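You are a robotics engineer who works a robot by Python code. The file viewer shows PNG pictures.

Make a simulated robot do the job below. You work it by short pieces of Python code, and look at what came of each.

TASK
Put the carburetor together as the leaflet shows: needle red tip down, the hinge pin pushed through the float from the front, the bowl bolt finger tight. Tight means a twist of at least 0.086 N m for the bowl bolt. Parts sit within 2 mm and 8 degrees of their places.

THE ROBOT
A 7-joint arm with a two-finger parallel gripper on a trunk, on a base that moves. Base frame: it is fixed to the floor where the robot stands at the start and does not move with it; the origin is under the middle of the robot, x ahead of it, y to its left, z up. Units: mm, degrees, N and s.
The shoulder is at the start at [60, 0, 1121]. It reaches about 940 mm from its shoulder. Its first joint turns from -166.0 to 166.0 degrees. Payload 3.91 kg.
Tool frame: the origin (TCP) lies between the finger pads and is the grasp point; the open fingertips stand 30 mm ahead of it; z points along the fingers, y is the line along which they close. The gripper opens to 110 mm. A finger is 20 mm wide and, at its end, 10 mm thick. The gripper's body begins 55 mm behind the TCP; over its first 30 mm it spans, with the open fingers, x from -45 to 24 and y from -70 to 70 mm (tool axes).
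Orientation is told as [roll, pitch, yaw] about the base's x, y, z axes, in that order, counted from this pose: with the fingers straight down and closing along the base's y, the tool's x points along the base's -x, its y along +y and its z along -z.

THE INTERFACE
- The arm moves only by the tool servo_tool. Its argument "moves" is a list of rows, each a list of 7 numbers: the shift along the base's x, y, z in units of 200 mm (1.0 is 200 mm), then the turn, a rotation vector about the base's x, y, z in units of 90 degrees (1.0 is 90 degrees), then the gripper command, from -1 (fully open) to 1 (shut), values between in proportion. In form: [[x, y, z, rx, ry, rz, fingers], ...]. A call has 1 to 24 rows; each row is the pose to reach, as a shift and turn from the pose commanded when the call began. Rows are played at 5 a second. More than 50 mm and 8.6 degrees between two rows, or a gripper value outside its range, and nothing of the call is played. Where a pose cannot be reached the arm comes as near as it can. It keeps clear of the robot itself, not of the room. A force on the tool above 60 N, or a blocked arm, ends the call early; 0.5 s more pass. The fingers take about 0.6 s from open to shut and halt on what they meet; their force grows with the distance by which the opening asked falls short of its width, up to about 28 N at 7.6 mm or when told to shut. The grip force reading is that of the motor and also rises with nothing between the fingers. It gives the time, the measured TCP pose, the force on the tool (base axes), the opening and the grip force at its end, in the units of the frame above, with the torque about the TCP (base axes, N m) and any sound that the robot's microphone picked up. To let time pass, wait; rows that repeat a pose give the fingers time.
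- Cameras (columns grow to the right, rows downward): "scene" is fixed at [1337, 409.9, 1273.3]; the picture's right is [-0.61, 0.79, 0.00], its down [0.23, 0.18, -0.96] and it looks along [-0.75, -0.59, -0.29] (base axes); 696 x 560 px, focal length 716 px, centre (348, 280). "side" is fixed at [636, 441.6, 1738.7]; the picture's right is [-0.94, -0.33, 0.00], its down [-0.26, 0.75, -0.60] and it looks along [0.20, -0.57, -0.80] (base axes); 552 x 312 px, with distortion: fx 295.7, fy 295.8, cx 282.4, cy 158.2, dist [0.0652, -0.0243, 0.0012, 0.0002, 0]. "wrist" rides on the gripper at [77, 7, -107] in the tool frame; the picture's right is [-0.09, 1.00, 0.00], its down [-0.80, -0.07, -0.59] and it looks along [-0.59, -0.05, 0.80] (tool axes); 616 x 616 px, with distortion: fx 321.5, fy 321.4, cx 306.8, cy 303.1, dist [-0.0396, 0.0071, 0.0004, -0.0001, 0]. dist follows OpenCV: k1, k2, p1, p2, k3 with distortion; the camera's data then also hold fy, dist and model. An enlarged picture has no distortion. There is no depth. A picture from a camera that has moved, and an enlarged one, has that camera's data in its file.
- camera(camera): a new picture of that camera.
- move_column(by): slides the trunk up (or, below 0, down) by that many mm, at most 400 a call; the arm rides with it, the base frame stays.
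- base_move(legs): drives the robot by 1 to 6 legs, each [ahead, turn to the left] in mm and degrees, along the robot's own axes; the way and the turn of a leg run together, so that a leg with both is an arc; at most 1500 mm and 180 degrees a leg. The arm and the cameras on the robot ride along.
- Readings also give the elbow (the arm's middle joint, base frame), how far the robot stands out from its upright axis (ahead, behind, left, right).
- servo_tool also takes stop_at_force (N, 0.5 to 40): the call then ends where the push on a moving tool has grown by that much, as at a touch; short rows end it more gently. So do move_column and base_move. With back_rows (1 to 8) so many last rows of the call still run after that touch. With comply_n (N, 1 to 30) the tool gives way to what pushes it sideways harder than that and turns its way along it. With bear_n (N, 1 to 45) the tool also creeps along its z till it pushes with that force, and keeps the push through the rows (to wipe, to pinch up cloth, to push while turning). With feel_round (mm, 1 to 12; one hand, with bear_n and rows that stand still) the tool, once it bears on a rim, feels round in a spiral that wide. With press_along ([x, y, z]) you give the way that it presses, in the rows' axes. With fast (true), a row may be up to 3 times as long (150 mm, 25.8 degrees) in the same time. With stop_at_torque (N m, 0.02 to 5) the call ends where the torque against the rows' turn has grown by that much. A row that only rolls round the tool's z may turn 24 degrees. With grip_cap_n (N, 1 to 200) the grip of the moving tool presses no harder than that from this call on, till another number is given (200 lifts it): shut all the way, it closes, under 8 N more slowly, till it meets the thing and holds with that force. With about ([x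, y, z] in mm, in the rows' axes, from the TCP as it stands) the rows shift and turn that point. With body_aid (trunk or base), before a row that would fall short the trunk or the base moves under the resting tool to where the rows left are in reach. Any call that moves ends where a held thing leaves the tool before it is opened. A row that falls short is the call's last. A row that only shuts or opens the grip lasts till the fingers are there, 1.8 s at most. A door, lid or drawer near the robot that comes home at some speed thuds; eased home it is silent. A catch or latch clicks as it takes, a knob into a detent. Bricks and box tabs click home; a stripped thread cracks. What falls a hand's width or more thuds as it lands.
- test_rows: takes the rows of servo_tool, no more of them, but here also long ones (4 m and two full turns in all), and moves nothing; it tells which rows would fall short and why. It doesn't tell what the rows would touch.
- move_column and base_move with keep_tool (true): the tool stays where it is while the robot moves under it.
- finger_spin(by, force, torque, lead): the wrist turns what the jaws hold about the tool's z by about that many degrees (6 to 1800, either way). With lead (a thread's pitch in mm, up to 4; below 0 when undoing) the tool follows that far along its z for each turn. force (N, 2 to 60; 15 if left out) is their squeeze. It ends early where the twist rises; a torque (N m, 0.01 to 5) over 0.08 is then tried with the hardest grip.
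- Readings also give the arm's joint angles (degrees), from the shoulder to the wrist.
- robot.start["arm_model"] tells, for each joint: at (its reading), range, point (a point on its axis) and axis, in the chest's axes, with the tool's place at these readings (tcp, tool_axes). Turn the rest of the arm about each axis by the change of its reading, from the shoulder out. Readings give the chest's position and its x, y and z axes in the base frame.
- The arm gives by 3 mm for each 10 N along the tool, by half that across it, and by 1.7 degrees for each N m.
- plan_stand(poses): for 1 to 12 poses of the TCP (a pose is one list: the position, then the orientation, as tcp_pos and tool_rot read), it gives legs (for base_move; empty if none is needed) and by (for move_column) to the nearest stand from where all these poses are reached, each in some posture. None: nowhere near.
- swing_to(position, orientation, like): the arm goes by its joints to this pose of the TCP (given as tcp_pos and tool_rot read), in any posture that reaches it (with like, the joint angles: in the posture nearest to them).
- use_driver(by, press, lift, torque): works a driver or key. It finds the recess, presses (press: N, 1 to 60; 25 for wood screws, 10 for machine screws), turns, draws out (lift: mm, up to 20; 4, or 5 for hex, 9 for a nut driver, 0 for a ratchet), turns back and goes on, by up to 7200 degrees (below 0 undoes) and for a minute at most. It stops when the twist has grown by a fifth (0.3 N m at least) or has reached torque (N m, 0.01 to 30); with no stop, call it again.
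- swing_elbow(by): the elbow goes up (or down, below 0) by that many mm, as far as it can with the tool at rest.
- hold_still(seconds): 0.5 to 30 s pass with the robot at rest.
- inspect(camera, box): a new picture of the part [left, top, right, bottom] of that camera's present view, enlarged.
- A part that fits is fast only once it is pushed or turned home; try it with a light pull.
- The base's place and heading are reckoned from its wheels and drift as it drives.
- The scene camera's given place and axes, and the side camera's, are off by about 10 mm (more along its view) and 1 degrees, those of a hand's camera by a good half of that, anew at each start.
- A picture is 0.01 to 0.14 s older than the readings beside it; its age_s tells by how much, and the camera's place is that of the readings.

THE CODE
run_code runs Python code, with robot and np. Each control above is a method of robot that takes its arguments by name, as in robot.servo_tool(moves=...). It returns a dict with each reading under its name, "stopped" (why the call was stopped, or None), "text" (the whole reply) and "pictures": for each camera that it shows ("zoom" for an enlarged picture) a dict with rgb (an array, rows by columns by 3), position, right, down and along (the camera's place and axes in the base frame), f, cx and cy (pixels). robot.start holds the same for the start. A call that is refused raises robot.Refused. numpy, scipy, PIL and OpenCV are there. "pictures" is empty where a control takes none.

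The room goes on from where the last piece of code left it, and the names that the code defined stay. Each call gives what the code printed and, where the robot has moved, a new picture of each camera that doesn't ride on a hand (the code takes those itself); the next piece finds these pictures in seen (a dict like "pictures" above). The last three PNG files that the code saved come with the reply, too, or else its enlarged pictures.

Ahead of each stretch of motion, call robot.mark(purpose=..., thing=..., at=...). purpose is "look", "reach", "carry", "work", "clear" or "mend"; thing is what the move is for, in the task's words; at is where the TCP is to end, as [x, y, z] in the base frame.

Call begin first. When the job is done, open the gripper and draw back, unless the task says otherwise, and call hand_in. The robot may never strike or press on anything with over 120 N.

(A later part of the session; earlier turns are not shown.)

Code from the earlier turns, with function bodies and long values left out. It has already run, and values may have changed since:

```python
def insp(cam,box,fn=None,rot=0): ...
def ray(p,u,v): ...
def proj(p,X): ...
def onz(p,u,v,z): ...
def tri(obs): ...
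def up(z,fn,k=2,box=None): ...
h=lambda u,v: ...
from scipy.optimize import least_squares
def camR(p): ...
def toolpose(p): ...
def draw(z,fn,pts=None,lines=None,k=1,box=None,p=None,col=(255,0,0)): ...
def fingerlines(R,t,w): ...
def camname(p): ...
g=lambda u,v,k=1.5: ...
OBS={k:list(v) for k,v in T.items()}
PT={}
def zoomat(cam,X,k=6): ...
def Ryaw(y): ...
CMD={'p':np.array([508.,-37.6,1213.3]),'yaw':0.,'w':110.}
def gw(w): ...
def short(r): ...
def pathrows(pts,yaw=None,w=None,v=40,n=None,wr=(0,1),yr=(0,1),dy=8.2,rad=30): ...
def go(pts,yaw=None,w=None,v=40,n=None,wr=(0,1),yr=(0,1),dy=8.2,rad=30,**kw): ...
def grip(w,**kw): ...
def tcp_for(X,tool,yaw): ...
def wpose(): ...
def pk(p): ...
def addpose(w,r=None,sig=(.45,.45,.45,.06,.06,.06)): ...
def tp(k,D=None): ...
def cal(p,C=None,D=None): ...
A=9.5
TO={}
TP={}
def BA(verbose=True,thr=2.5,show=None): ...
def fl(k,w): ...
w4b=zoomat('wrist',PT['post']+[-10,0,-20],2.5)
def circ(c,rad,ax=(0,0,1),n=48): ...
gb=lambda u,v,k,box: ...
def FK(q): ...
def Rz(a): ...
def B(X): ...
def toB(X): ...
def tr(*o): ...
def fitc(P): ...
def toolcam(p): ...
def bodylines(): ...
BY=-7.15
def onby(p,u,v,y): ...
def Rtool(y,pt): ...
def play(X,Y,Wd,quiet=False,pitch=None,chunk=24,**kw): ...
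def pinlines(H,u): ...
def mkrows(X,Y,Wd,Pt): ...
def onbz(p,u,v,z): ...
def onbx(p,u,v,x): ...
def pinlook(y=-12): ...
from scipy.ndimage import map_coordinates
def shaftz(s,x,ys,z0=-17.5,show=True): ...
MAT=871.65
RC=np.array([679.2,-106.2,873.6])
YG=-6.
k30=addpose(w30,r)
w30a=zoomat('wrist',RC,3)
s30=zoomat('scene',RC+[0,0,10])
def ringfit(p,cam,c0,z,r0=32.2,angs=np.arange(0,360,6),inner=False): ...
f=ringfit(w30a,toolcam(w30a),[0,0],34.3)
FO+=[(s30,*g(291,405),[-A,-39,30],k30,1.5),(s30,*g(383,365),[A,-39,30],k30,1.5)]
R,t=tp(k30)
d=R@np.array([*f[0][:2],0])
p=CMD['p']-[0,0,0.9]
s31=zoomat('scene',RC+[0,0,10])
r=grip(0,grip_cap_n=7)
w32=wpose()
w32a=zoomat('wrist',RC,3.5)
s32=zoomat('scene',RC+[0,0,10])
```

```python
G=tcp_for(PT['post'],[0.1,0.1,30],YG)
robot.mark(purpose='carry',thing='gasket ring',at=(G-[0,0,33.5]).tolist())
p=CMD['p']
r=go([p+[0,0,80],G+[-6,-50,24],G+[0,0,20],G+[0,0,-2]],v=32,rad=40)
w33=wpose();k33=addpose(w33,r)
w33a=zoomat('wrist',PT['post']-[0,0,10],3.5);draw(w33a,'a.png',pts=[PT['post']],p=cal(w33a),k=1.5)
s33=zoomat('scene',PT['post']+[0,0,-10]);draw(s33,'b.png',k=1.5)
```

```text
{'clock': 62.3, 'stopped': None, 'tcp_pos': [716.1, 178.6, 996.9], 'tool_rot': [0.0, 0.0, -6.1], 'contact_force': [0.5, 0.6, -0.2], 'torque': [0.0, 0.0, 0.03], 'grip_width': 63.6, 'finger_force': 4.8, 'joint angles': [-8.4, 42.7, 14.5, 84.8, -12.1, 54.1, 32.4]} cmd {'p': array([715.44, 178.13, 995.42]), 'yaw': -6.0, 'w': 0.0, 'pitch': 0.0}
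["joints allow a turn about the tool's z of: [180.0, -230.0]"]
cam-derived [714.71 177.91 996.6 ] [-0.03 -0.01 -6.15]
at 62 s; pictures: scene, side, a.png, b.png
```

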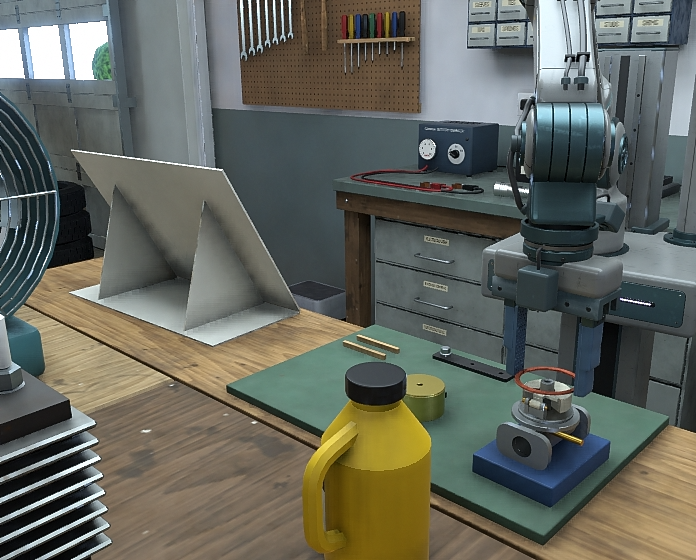

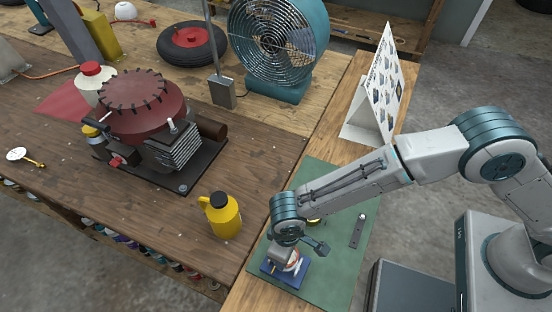

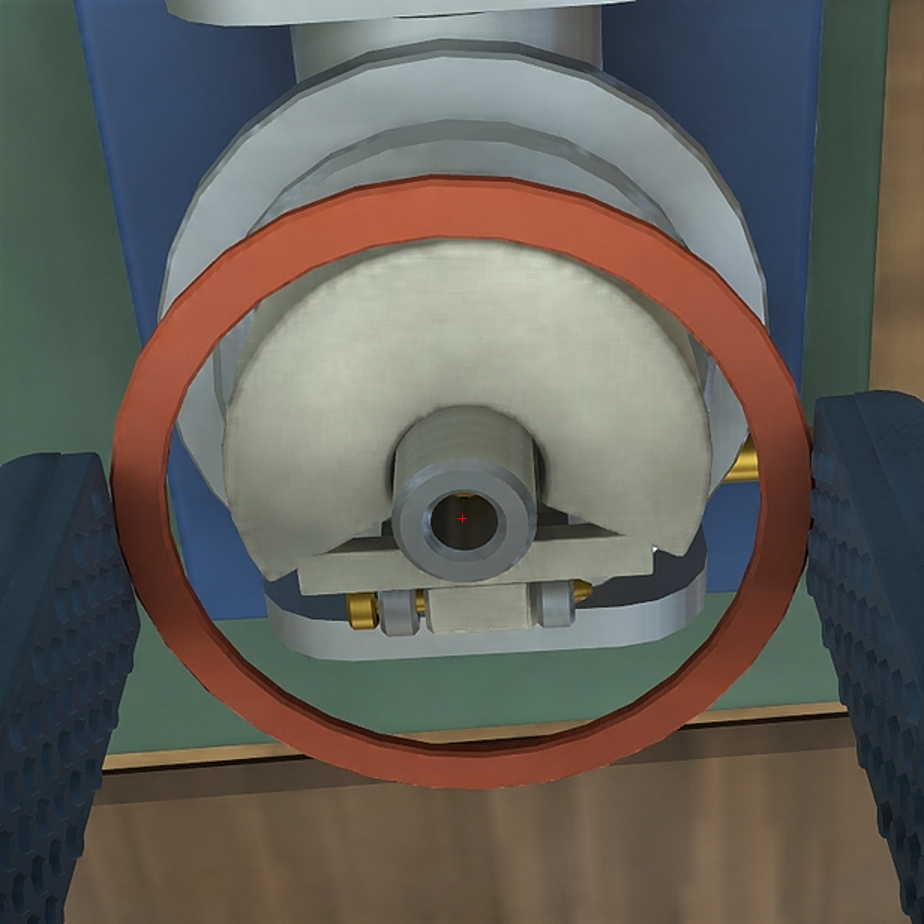

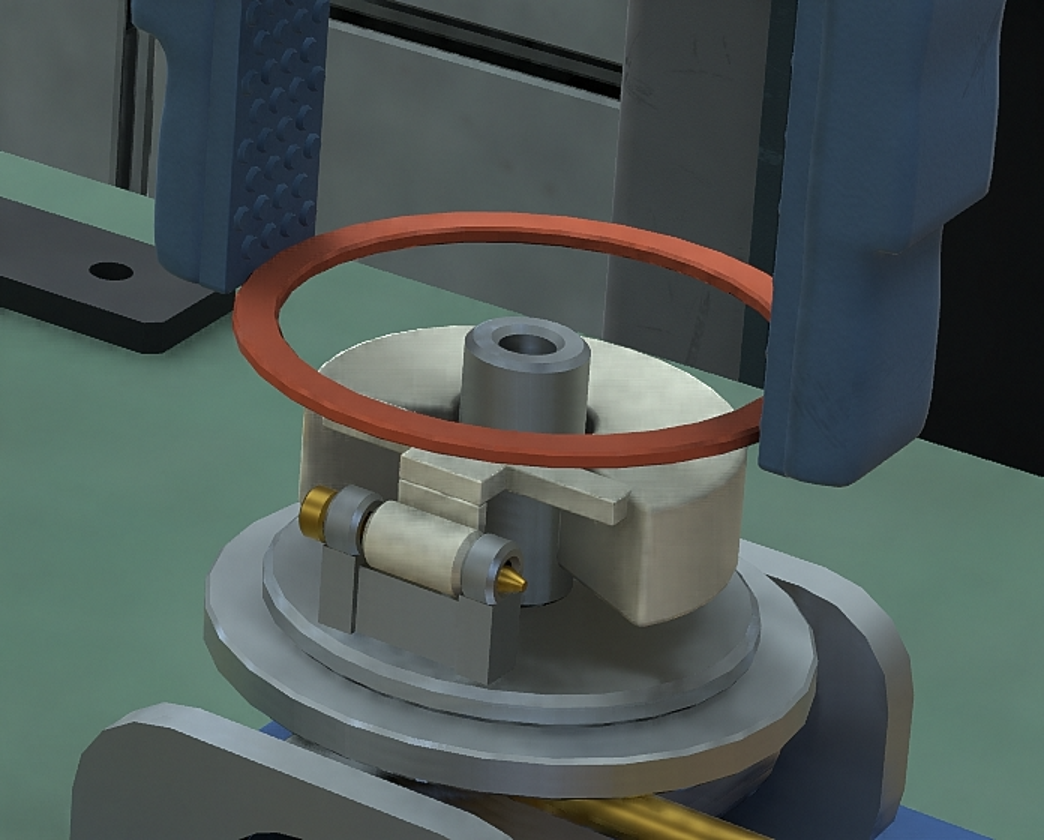

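```python
def ringpts(p,c0,r0=32.3,skip=lambda a:False):
    cam=cal(p);im=p['rgb'].astype(float);red=(im[...,0]-im[...,1])/(im.sum(-1)+20);red[(im[...,1]-im[...,2])>.22*im[...,0]+8]=0;U=[]
    for a in np.arange(0,360,4):
        if skip(a): continue
        rs=np.arange(r0-2.5,r0+5,.02);X=B(np.c_[c0[0]+rs*np.cos(np.radians(a)),c0[1]+rs*np.sin(np.radians(a)),np.full(len(rs),c0[2])]);uv=proj(cam,X)
        b=map_coordinates(red,[uv[:,1],uv[:,0]],order=1);m=np.where(b>.1)[0]
        if len(m)>60 and m[-1]<len(rs)-1: U.append(uv[m[-1]])
    return U
def ring3d(pw,ps,c0):
    rays=[]
    for p,sk in((pw,lambda a:abs(a-90)<20 or abs(a-270)<20),(ps,lambda a:70<a<160)):
        for uv in ringpts(p,c0,skip=sk):
            o,d=ray(cal(p),*uv);rays.append((toB(o),d@Rz(BY)))
    O=np.array([a for a,b in rays]);Dd=np.array([b for a,b in rays])
    def res(x):
        n=np.array([-x[3],-x[4],1]);n/=np.linalg.norm(n);rr=[]
        for hh in(-.65,.65):
            c=x[:3]+hh*n;s=((c-O)@n)/(Dd@n);rr.append(np.linalg.norm(O+Dd*s[:,None]-c,axis=1))
        return np.r_[np.minimum(*rr)-x[5],(x[5]-32.45)*3]
    s=least_squares(res,[*c0,0,0,32.4],loss='cauchy',f_scale=.2)
    print('ring',s.x[:3],'slopes deg',np.degrees(s.x[3:5]),'R',s.x[5],len(O),np.median(np.abs(s.fun)));return s.x
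OBS['post'].append((w33a,*g(464.5,524.5)))
FO+=[(s33,*g(225,293),[-A,-32.3,30],k33,1.5),(s33,*g(758,469),[-A,32.3,30],k33,1.5)]
BA(verbose=False);R,t=tp(k33);print(toB(t),t-CMD['p'])
x=ring3d(w33a,s33,[0,0,0])
RT=R.T@(B(x[:3])-t);print(RT)
```

```text
[-0.22 -0.14 28.8 ] [-0.29  0.01  0.87]
ring [-0.87 -0.08  0.61] slopes deg [-0.53  1.58] R 32.32489972236498 130 0.06853837923573991
[ 0.65  0.08 28.2 ]
at 62 s; pictures: none, as the robot has not moved
```

```python
p=CMD['p'];T_=[[0.2,-.3,-2],[.9,-.6,-7],[1,-.6,-13],[1,-.6,-19],[.7,-.4,-23.5],[0,0,-26.3]]
r=play([p+Rz(BY)@(np.array(q)-x[:3]) for q in T_],[YG]*6,[0]*6)
w34=wpose();k34=addpose(w34,r)
w34a=zoomat('wrist',PT['post']-[0,0,22],3.5);draw(w34a,'a.png',pts=[PT['post']],p=cal(w34a),k=1.5)
s34=zoomat('scene',PT['post']+[0,0,-10]);draw(s34,'b.png',k=1.5)
```

```text
{'clock': 63.7, 'stopped': None, 'tcp_pos': [716.5, 177.8, 968.6], 'tool_rot': [-0.1, 0.0, -6.1], 'contact_force': [0.5, 0.4, -0.3], 'torque': [-0.01, -0.02, -0.01], 'grip_width': 63.6, 'finger_force': 4.4, 'joint angles': [-8.7, 45.0, 13.8, 85.2, -12.6, 51.3, 32.6]} cmd {'p': array([716.32, 178.1 , 968.52]), 'yaw': -6.0, 'w': 0.0, 'pitch': 0.0}
["joints allow a turn about the tool's z of: [180.0, -240.0]"]
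cam-derived [715.9  178.43 969.02] [-0.07  0.05 -6.09]
at 64 s; pictures: scene, side, a.png, b.png
```

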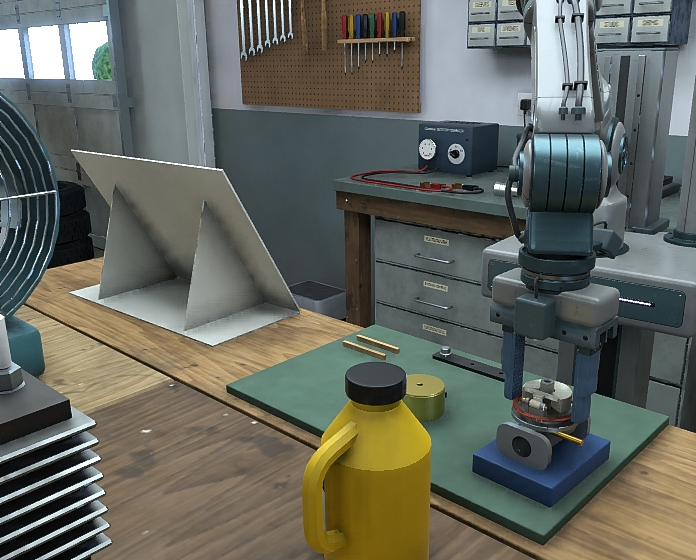

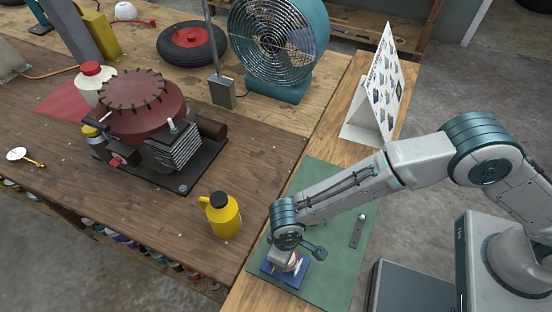

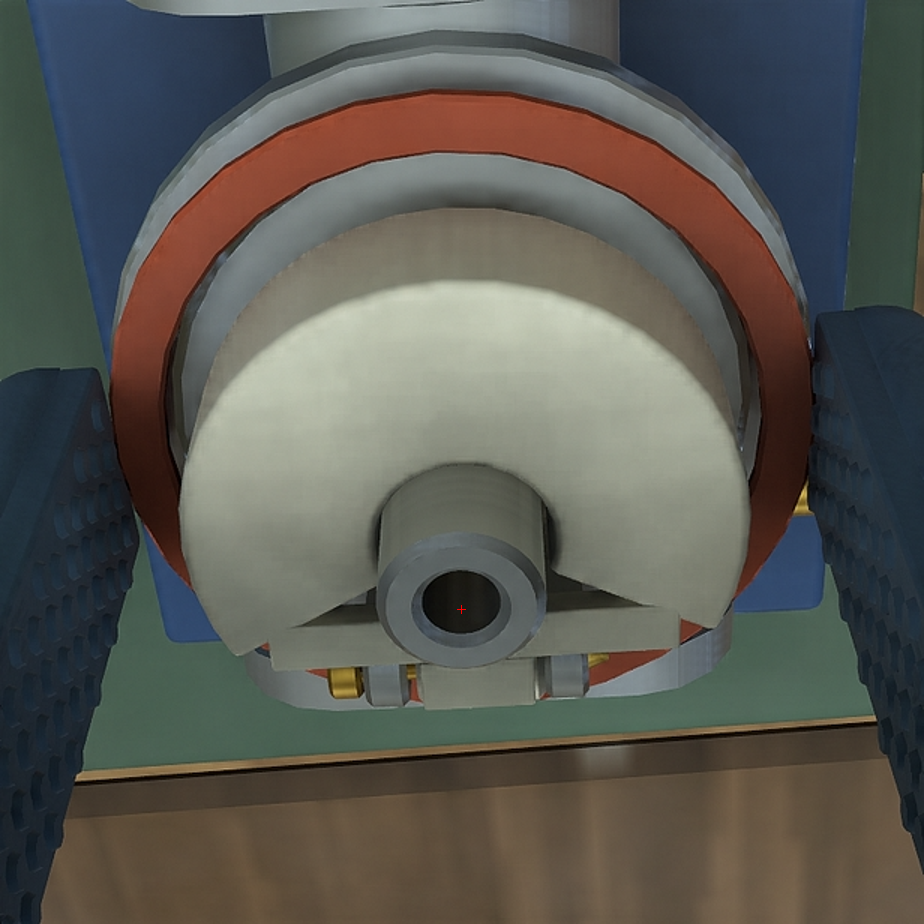

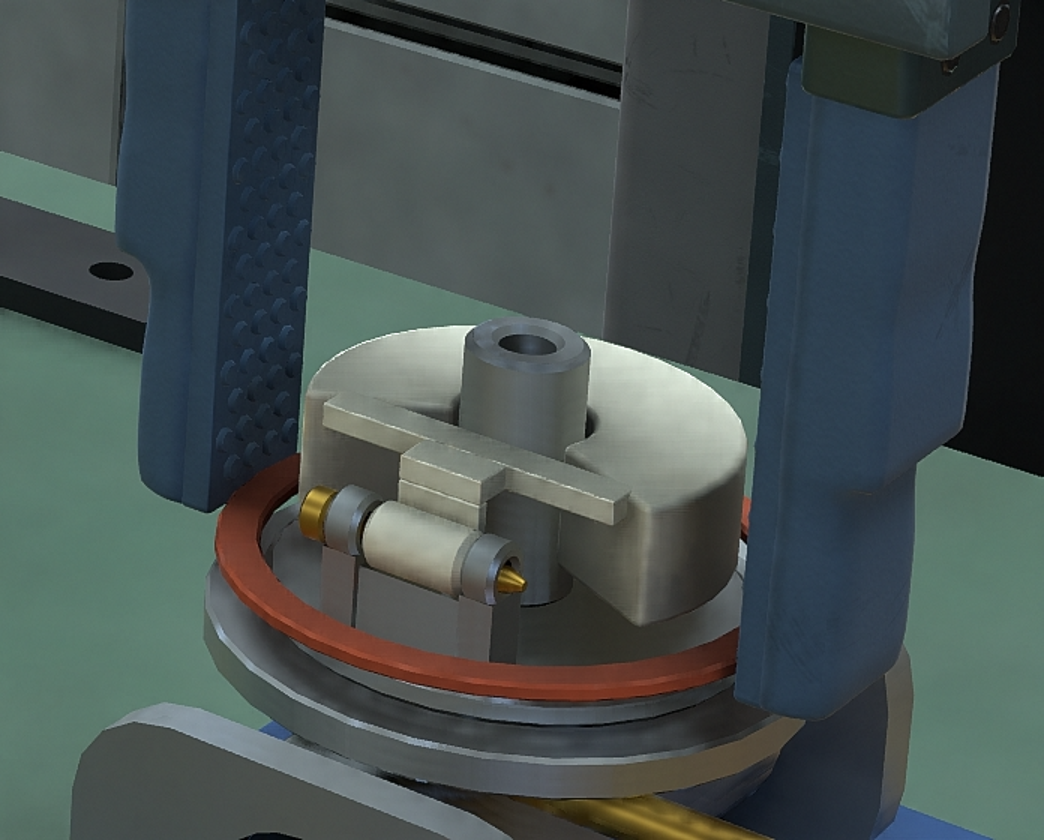

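```python
OBS['post'].append((w34a,*g(462,607.5)))
FO+=[(s34,*g(208,514),[-A,-32.3,30],k34,1.5),(s34,*g(733,700),[-A,32.3,30],k34,1.5)]
BA(verbose=False);R,t=tp(k34);x=toB(R@RT+t);print(x,t-CMD['p'])
if np.abs(x[:2]).max()<1.2:
    p=CMD['p']-Rz(BY)@[x[0],x[1],0];dz=x[2]+31.7
    r=play([p-[0,0,dz*f] for f in(.15,.45,.75,1)],[YG]*4,[0]*4,stop_at_force=4)
    w35=wpose();k35=addpose(w35,r)
    w35a=zoomat('wrist',PT['post']-[0,0,25],3.5);draw(w35a,'a.png',k=1.5)
    s35=zoomat('scene',PT['post']+[0,0,-10]);draw(s35,'b.png',k=1.5)
```

```text
[  0.18  -0.03 -26.62] [-0.1  -0.02  0.53]
{'clock': 64.8, 'stopped': None, 'tcp_pos': [716.5, 178.2, 962.6], 'tool_rot': [-0.1, 0.0, -6.1], 'contact_force': [-1.0, 0.0, 0.0], 'torque': [-0.05, 0.0, 0.05], 'grip_width': 63.5, 'finger_force': 5.1, 'joint angles': [-8.8, 45.5, 13.7, 85.3, -12.6, 50.8, 32.7]} cmd {'p': array([716.14, 178.15, 963.43]), 'yaw': -6.0, 'w': 0.0, 'pitch': 0.0}
["joints allow a turn about the tool's z of: [180.0, -240.0]"]
cam-derived [716.06 176.44 965.22] [-0.08  0.05 -6.21]
at 65 s; pictures: scene, side, a.png, b.png
```

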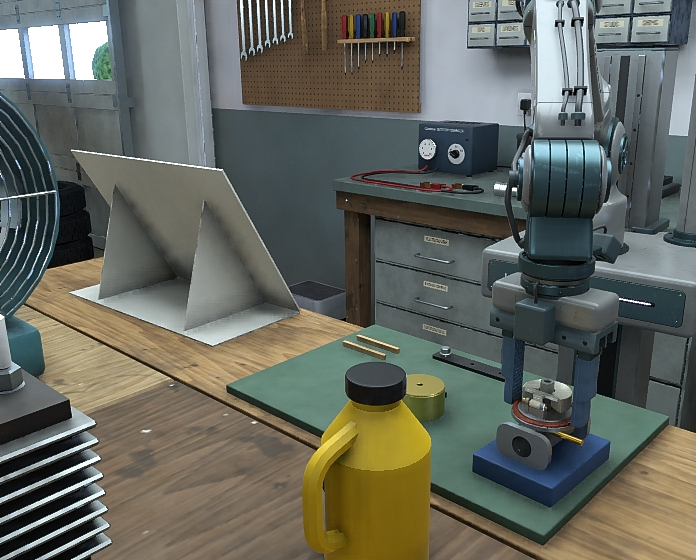

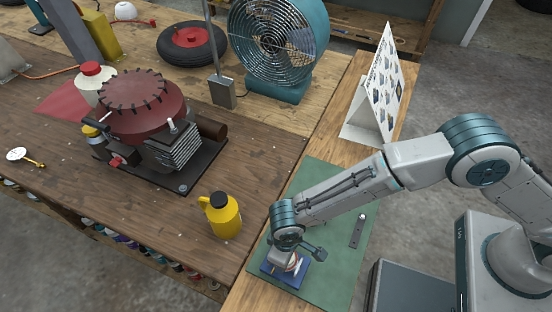

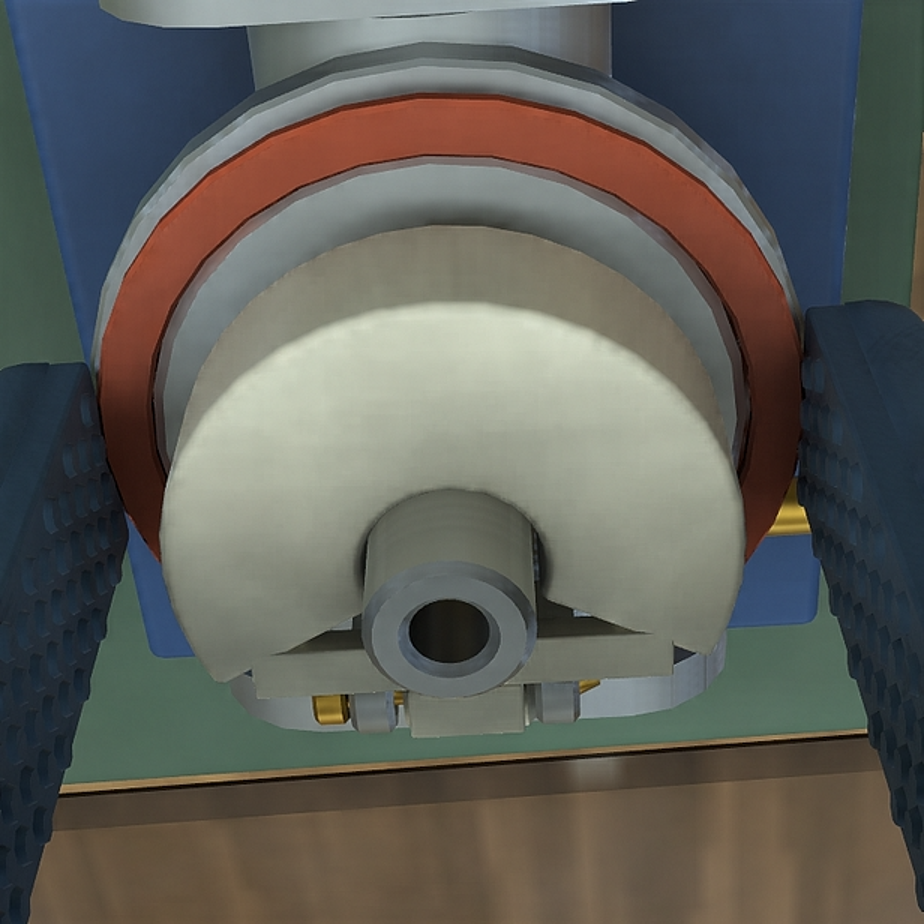

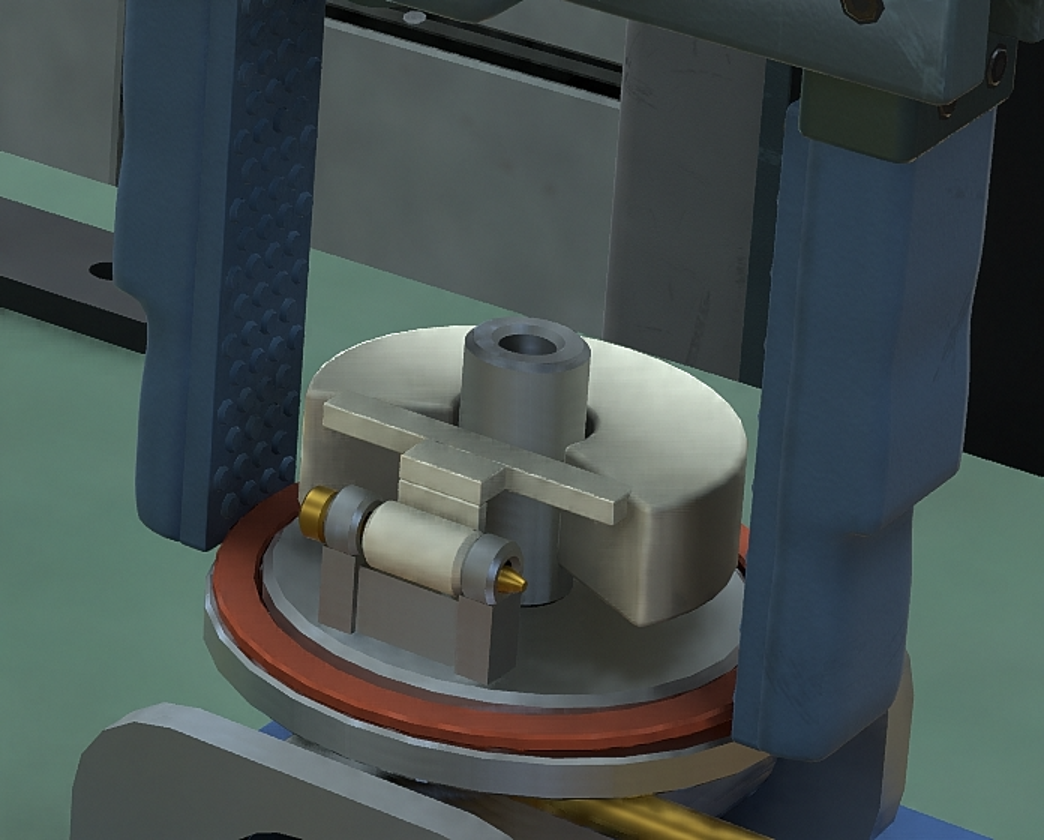

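```python
robot.mark(purpose='clear',thing='gasket ring',at=(CMD['p']+[0,0,45]).tolist())
r=grip(76)
w36=wpose();k36=addpose(w36,r)
w36a=zoomat('wrist',PT['post']-[0,0,25],3.5);draw(w36a,'a.png',k=1.5)
s36=zoomat('scene',PT['post']+[0,0,-10]);draw(s36,'b.png',k=1.5)
```

```text
{'clock': 65.4, 'stopped': None, 'tcp_pos': [715.9, 178.3, 962.9], 'tool_rot': [-0.1, 0.0, -6.1], 'contact_force': [0.7, 0.3, -0.8], 'torque': [-0.01, -0.03, 0.0], 'grip_width': 75.5, 'finger_force': 0.0, 'joint angles': [-8.9, 45.6, 13.7, 85.3, -12.7, 50.7, 32.8]} cmd {'p': array([716.14, 178.15, 963.43]), 'yaw': -6.0, 'w': 76.0, 'pitch': 0.0}
['mean force: [-0.04, -0.23, 0.55]', "joints allow a turn about the tool's z of: [180.0, -240.0]"]
cam-derived [716.26 178.14 962.48] [-0.04  0.   -6.19]
at 65 s; pictures: scene, side, a.png, b.png
```

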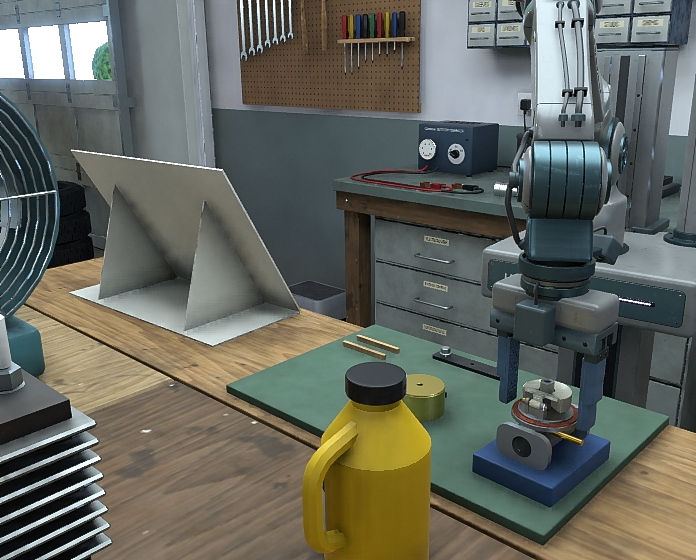

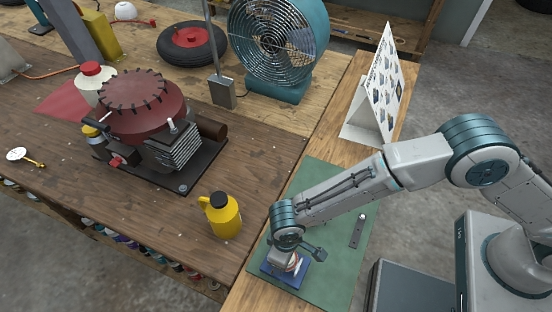

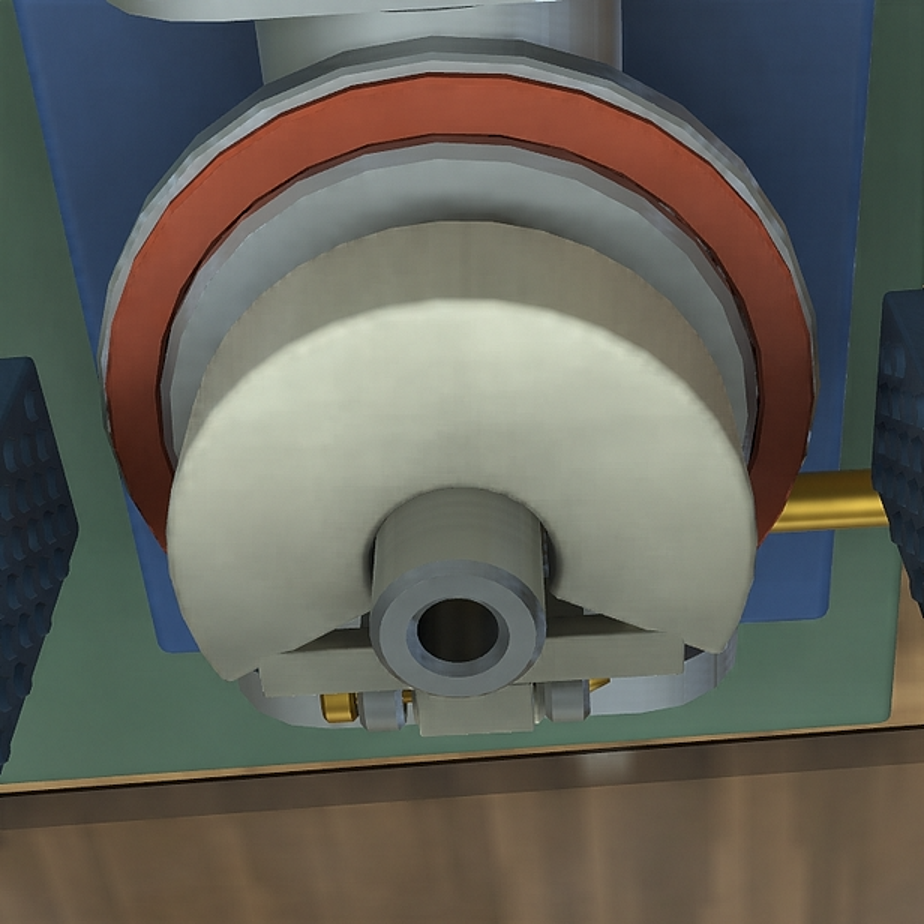

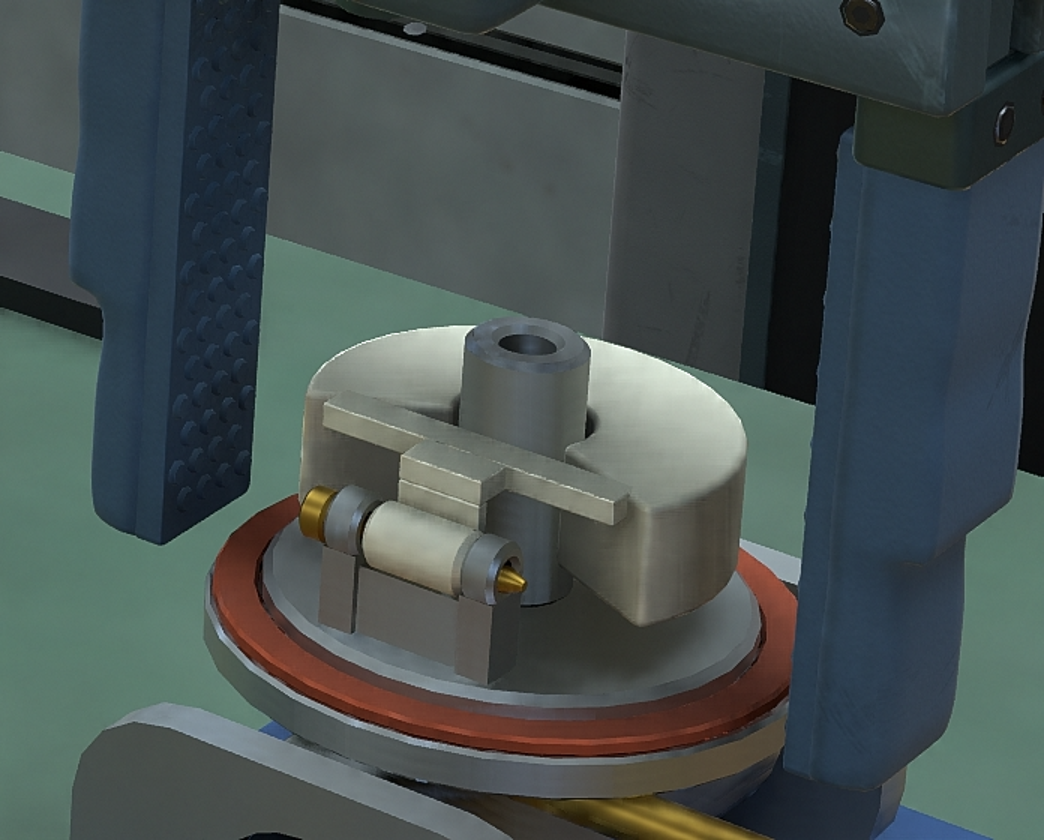

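```python
BW=PT['bowl'];G=BW+[0,0,10]
robot.mark(purpose='reach',thing='bowl',at=G.tolist())
p=CMD['p']
r=go([p+[0,0,60],G+[0,3,75],G],w=74,v=40,rad=28)
w37=wpose();k37=addpose(w37,r)
w37a=zoomat('wrist',BW-[0,0,8],3);draw(w37a,'a.png',lines=[circ(BW,29.3),circ(BW,4)],p=cal(w37a),k=1.5)
d37=zoomat('side',PT['post']-[0,0,20]);draw(d37,'b.png',k=4,box=[170,55,385,260])
s37=zoomat('scene',PT['post']+[0,0,-10]);draw(s37,'c.png',lines=[circ(B([0,0,-31.6]),32)],p=cal(s37),k=1.5)
```

```text
{'clock': 67.8, 'stopped': None, 'tcp_pos': [685.3, 11.9, 914.6], 'tool_rot': [-0.1, 0.1, -6.1], 'contact_force': [0.3, -0.2, 1.0], 'torque': [0.0, -0.01, 0.01], 'grip_width': 75.5, 'finger_force': 0.0, 'joint angles': [7.7, 43.3, 12.3, 100.0, -13.7, 38.3, 18.3]} cmd {'p': array([685.88,  11.74, 915.61]), 'yaw': -6.0, 'w': 74.0, 'pitch': 0.0}
["joints allow a turn about the tool's z of: [210.0, -230.0]"]
cam-derived [684.56  11.76 916.32] [-0.01  0.12 -6.16]
at 68 s; pictures: scene, side, a.png, b.png, c.png
```

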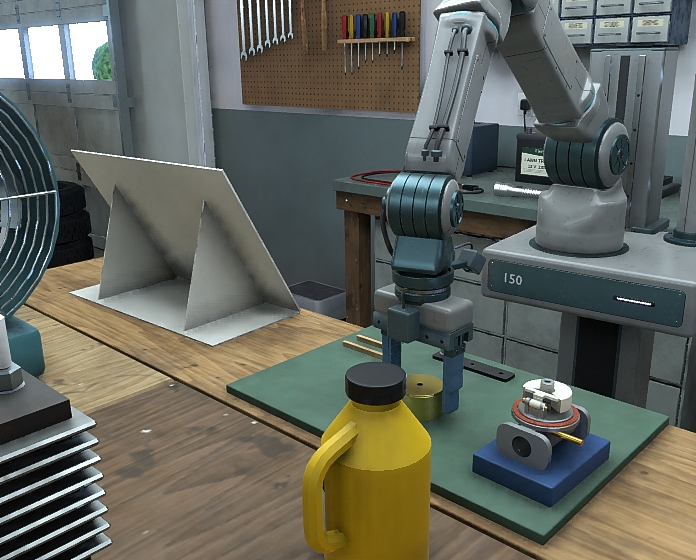

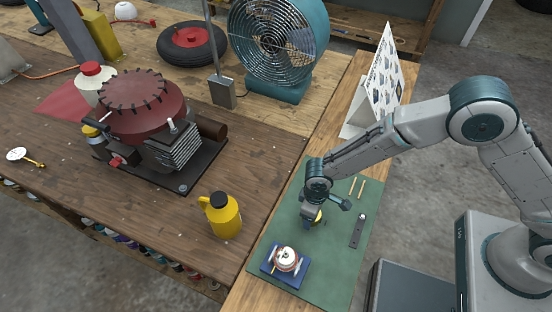

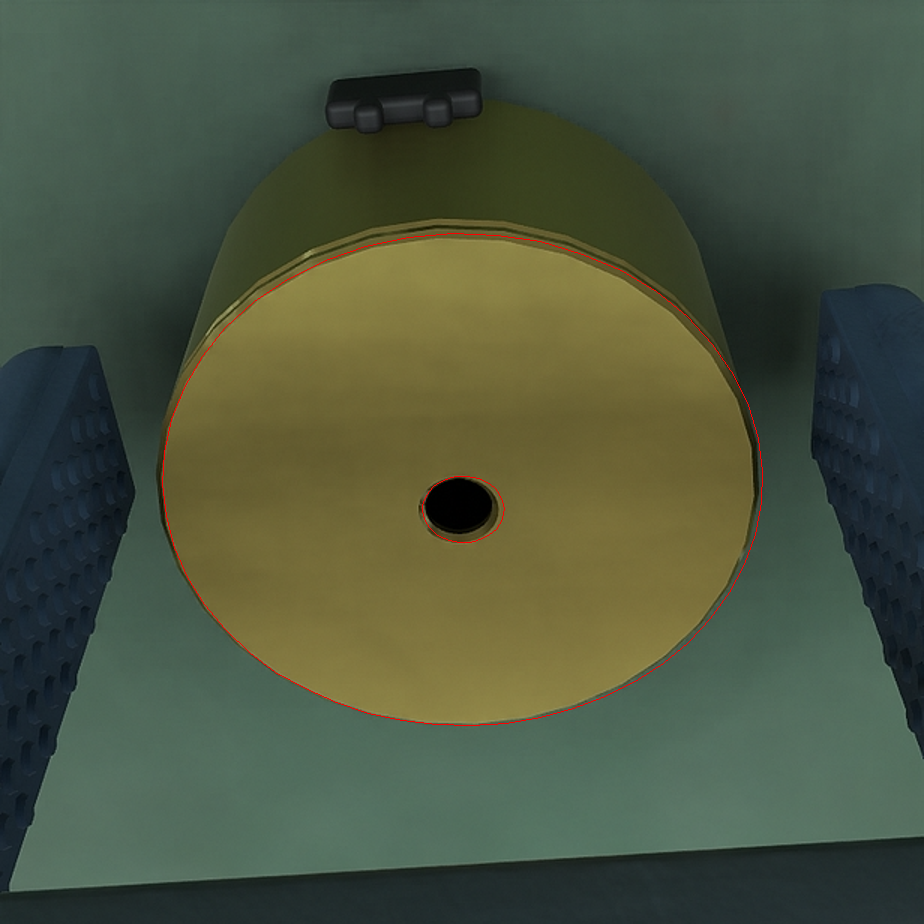

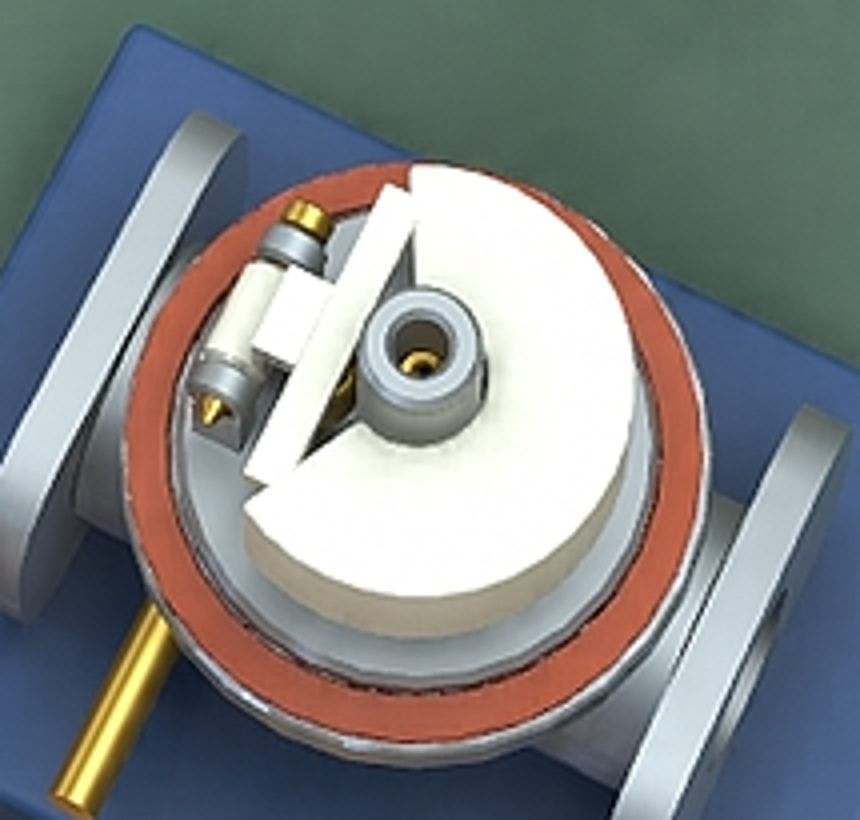

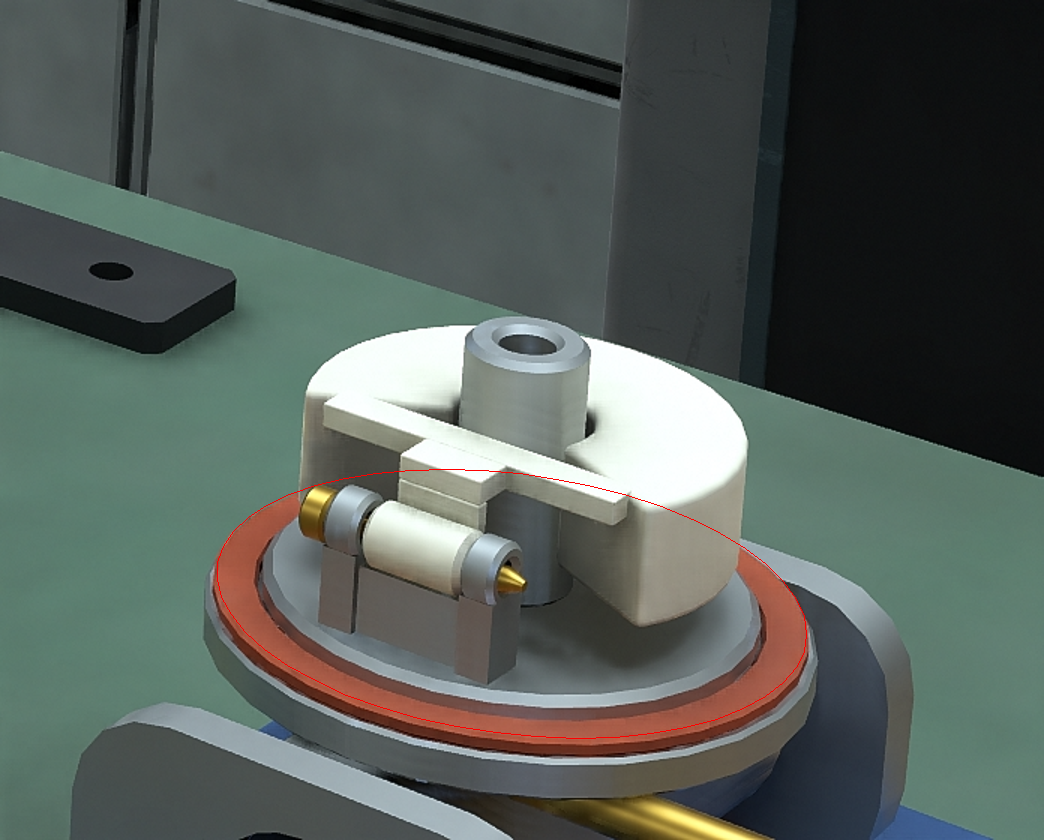

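```python
r=grip(0,grip_cap_n=16)
if 55<r['grip_width']<62:
    BT=np.array([-0.9,0,10.])
    G=tcp_for(PT['post'],BT+[0,0,34],YG)
    robot.mark(purpose='carry',thing='bowl',at=(G-[0,0,31.7]).tolist())
    p=CMD['p']
    r=go([p+[0,0,95],G+[-5,-40,22],G+[0,0,20],G+[0,0,-4]],v=34,rad=45)
    w38=wpose();k38=addpose(w38,r)
    w38a=zoomat('wrist',PT['post']+[-12,0,5],2.5);draw(w38a,'a.png',k=1.5)
    w38b=zoomat('wrist',PT['post']+[0,0,30],6);draw(w38b,'c.png',k=1.5)
    s38=zoomat('scene',PT['post']+[0,0,-3]);draw(s38,'b.png',k=1.5)
```

```text
{'clock': 69.2, 'stopped': None, 'tcp_pos': [686.5, 11.9, 917.7], 'tool_rot': [-0.1, 0.1, -6.1], 'contact_force': [0.3, -0.3, 1.3], 'torque': [-0.03, -0.01, 0.0], 'grip_width': 59.2, 'finger_force': 13.4, 'joint angles': [7.7, 43.3, 12.3, 99.8, -13.7, 38.4, 18.2]} cmd {'p': array([685.88,  11.74, 915.61]), 'yaw': -6.0, 'w': 0.0, 'pitch': 0.0}
['mean force: [-0.21, 0.12, 0.2]', "joints allow a turn about the tool's z of: [210.0, -230.0]"]
{'clock': 71.8, 'stopped': None, 'tcp_pos': [714.2, 178.3, 1009.4], 'tool_rot': [-0.1, 0.1, -6.1], 'contact_force': [-0.7, -0.6, -0.6], 'torque': [0.03, 0.02, 0.0], 'grip_width': 59.0, 'finger_force': 16.2, 'joint angles': [-7.7, 41.8, 15.6, 84.5, -12.6, 55.6, 32.8]} cmd {'p': array([ 714.49,  178.34, 1007.47]), 'yaw': -6.0, 'w': 0.0, 'pitch': 0.0}
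["joints allow a turn about the tool's z of: [180.0, -230.0]"]
cam-derived [ 713.19  177.43 1008.38] [-0.06 -0.07 -6.23]
at 72 s; pictures: scene, side, a.png, c.png, b.png
```

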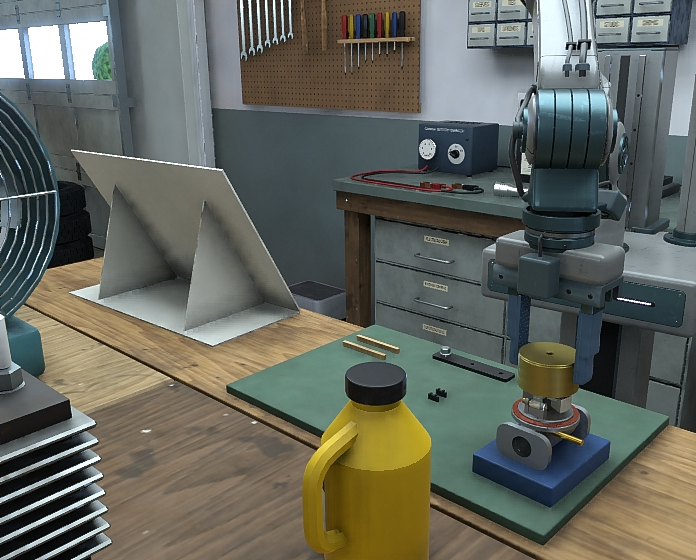

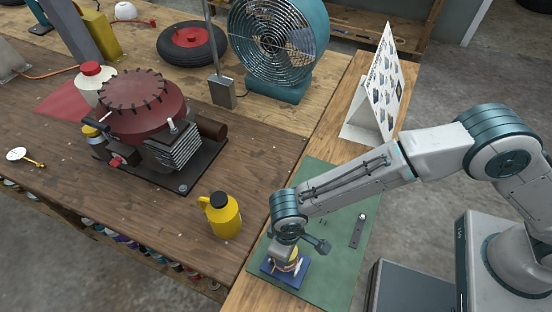

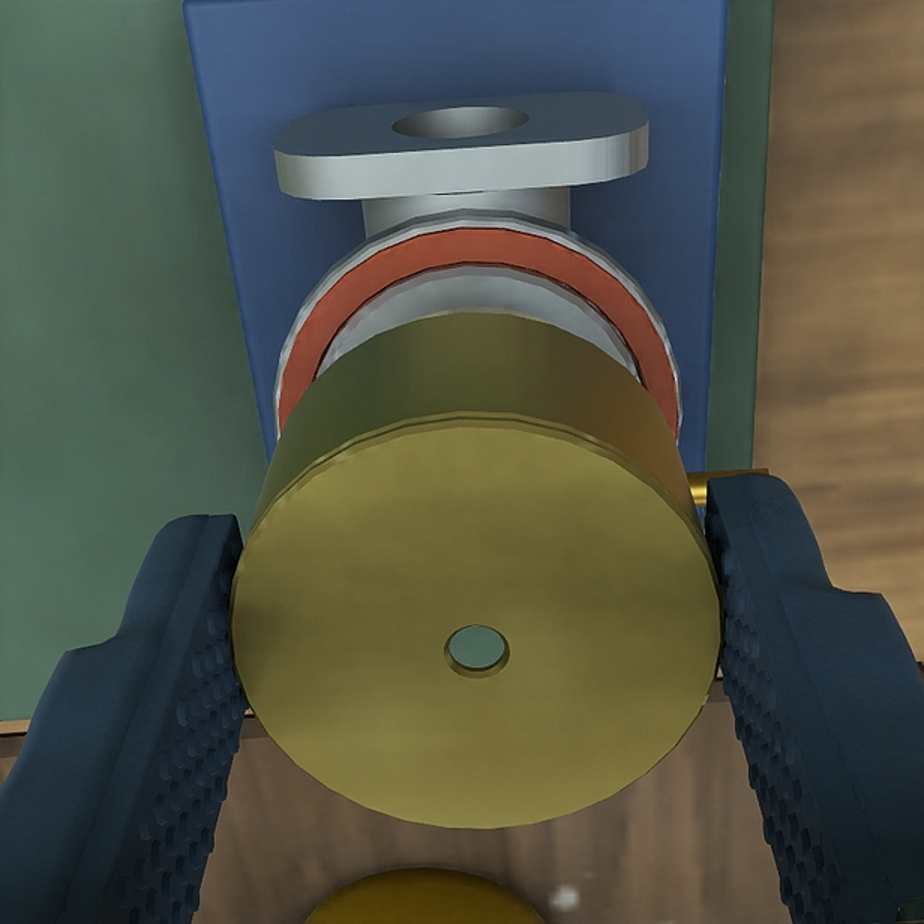

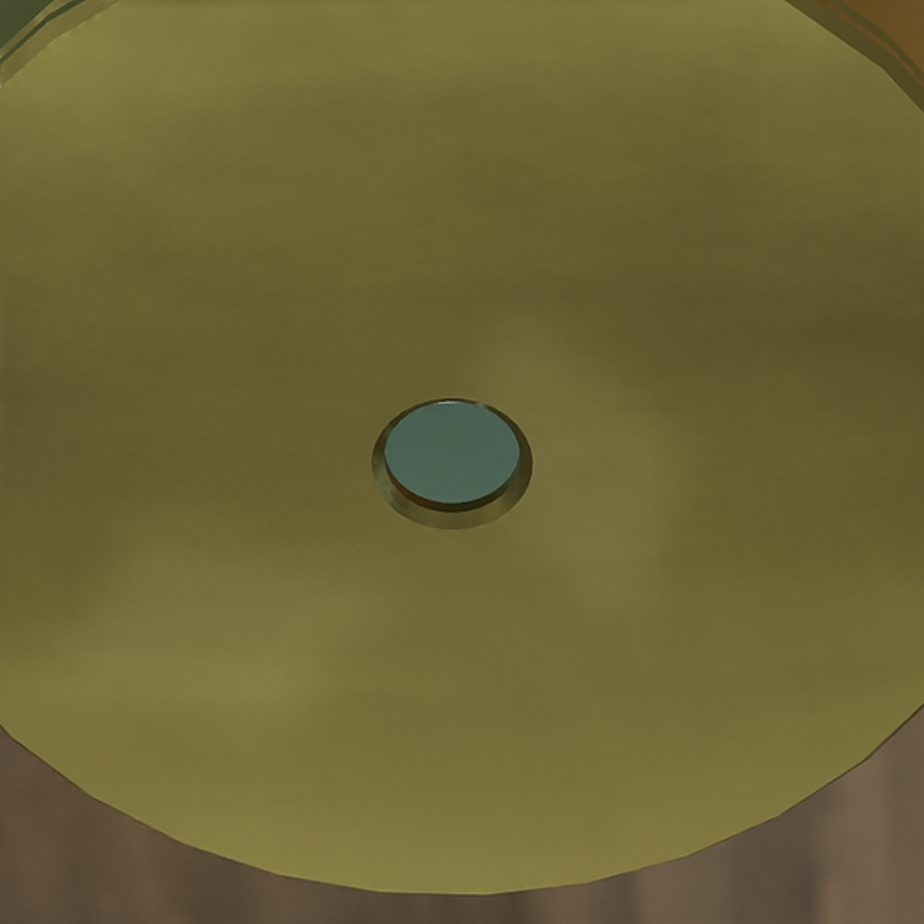

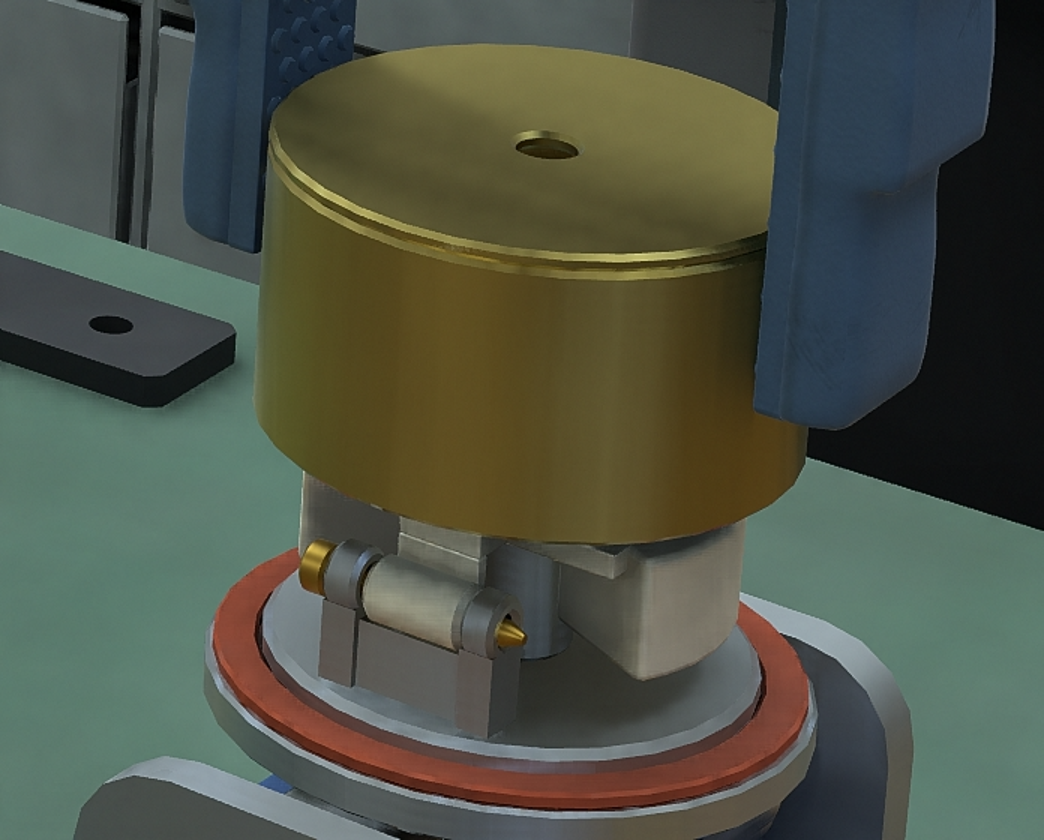

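```python
OBS['post'].append((w36a,*g(457.5,636.5)))
FO+=[(s36,*g(161,546),[-A,-38.3,30],k36,1.5),(s36,*g(250,489),[A,-38.3,30],k36,1.5),(s36,*g(782,772),[-A,38.3,30],k36,1.5)]
OBS['fbore']=[(w4b,*g(463,199)),(w38a,*g(461,122))]
TO['bowlh']=[(w38b,*g(452,464),k38,1),(s38,*g(547,144.5),k38,1)]
FO+=[(s38,*g(256,254),[-A,-30,30],k38,1.5),(s38,*g(753,411),[-A,30,30],k38,1.5)]
fb=OBS.pop('fbore')
BA(verbose=False)
angs=np.arange(105,245,4)
f36=ringfit(w36a,cal(w36a),PT['post'],PT['post'][2]-32.6,angs=angs);print(f36)
GK=np.r_[f36[0][:2],PT['post'][2]-32.6]
def gasketobs(p):
    cam=cal(p);im=p['rgb'].astype(float);red=(im[...,0]-im[...,1])/(im.sum(-1)+20);P=[]
    for a in np.radians(angs):
        rs=np.arange(29.9,34.8,.02);X=np.c_[GK[0]+rs*np.cos(a),GK[1]+rs*np.sin(a),np.full(len(rs),GK[2])];uv=proj(cam,X)
        b=map_coordinates(red,[uv[:,1],uv[:,0]],order=1);m=np.where(b>.07)[0]
        if len(m)>10 and m[-1]<len(rs)-1: P.append(X[m[-1],:2])
    P=np.array(P);s=least_squares(lambda x:np.linalg.norm(P-x,axis=1)-f36[0][2],GK[:2],loss='soft_l1',f_scale=.15)
    print('gasket shift',s.x-GK[:2],len(P),np.std(s.fun));return (p,*proj(cam,np.r_[s.x,GK[2]]),.7)
OBS['gk']=[(w36a,*proj(cal(w36a),GK),.7),(s37,*proj(cal(s37),GK),1),gasketobs(w38a)]
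BA(verbose=False);R,t=tp(k38);x=toB(R@TP['bowlh']+t);print('bowl hole',x,TP['bowlh'],t-CMD['p'],'bottom',toB(R@(TP['bowlh']+[0,0,34])+t))
print([onbx(*o,-42) for o in fb])
```

```text
(array([715.28, 178.28,  32.14]), 35, np.float64(0.050319701628616015))
gasket shift [ 0.1 -0. ] 35 0.05505014779798243
bowl hole [-0.22 -0.04 29.98] [-1.19  0.03 10.72] [-0.56 -0.04  0.73] bottom [-0.23 -0.08 -4.02]
[array([-42.  ,  -0.03, -54.24]), array([-42.  ,   0.13, -54.26])]
at 72 s; pictures: none, as the robot has not moved
```

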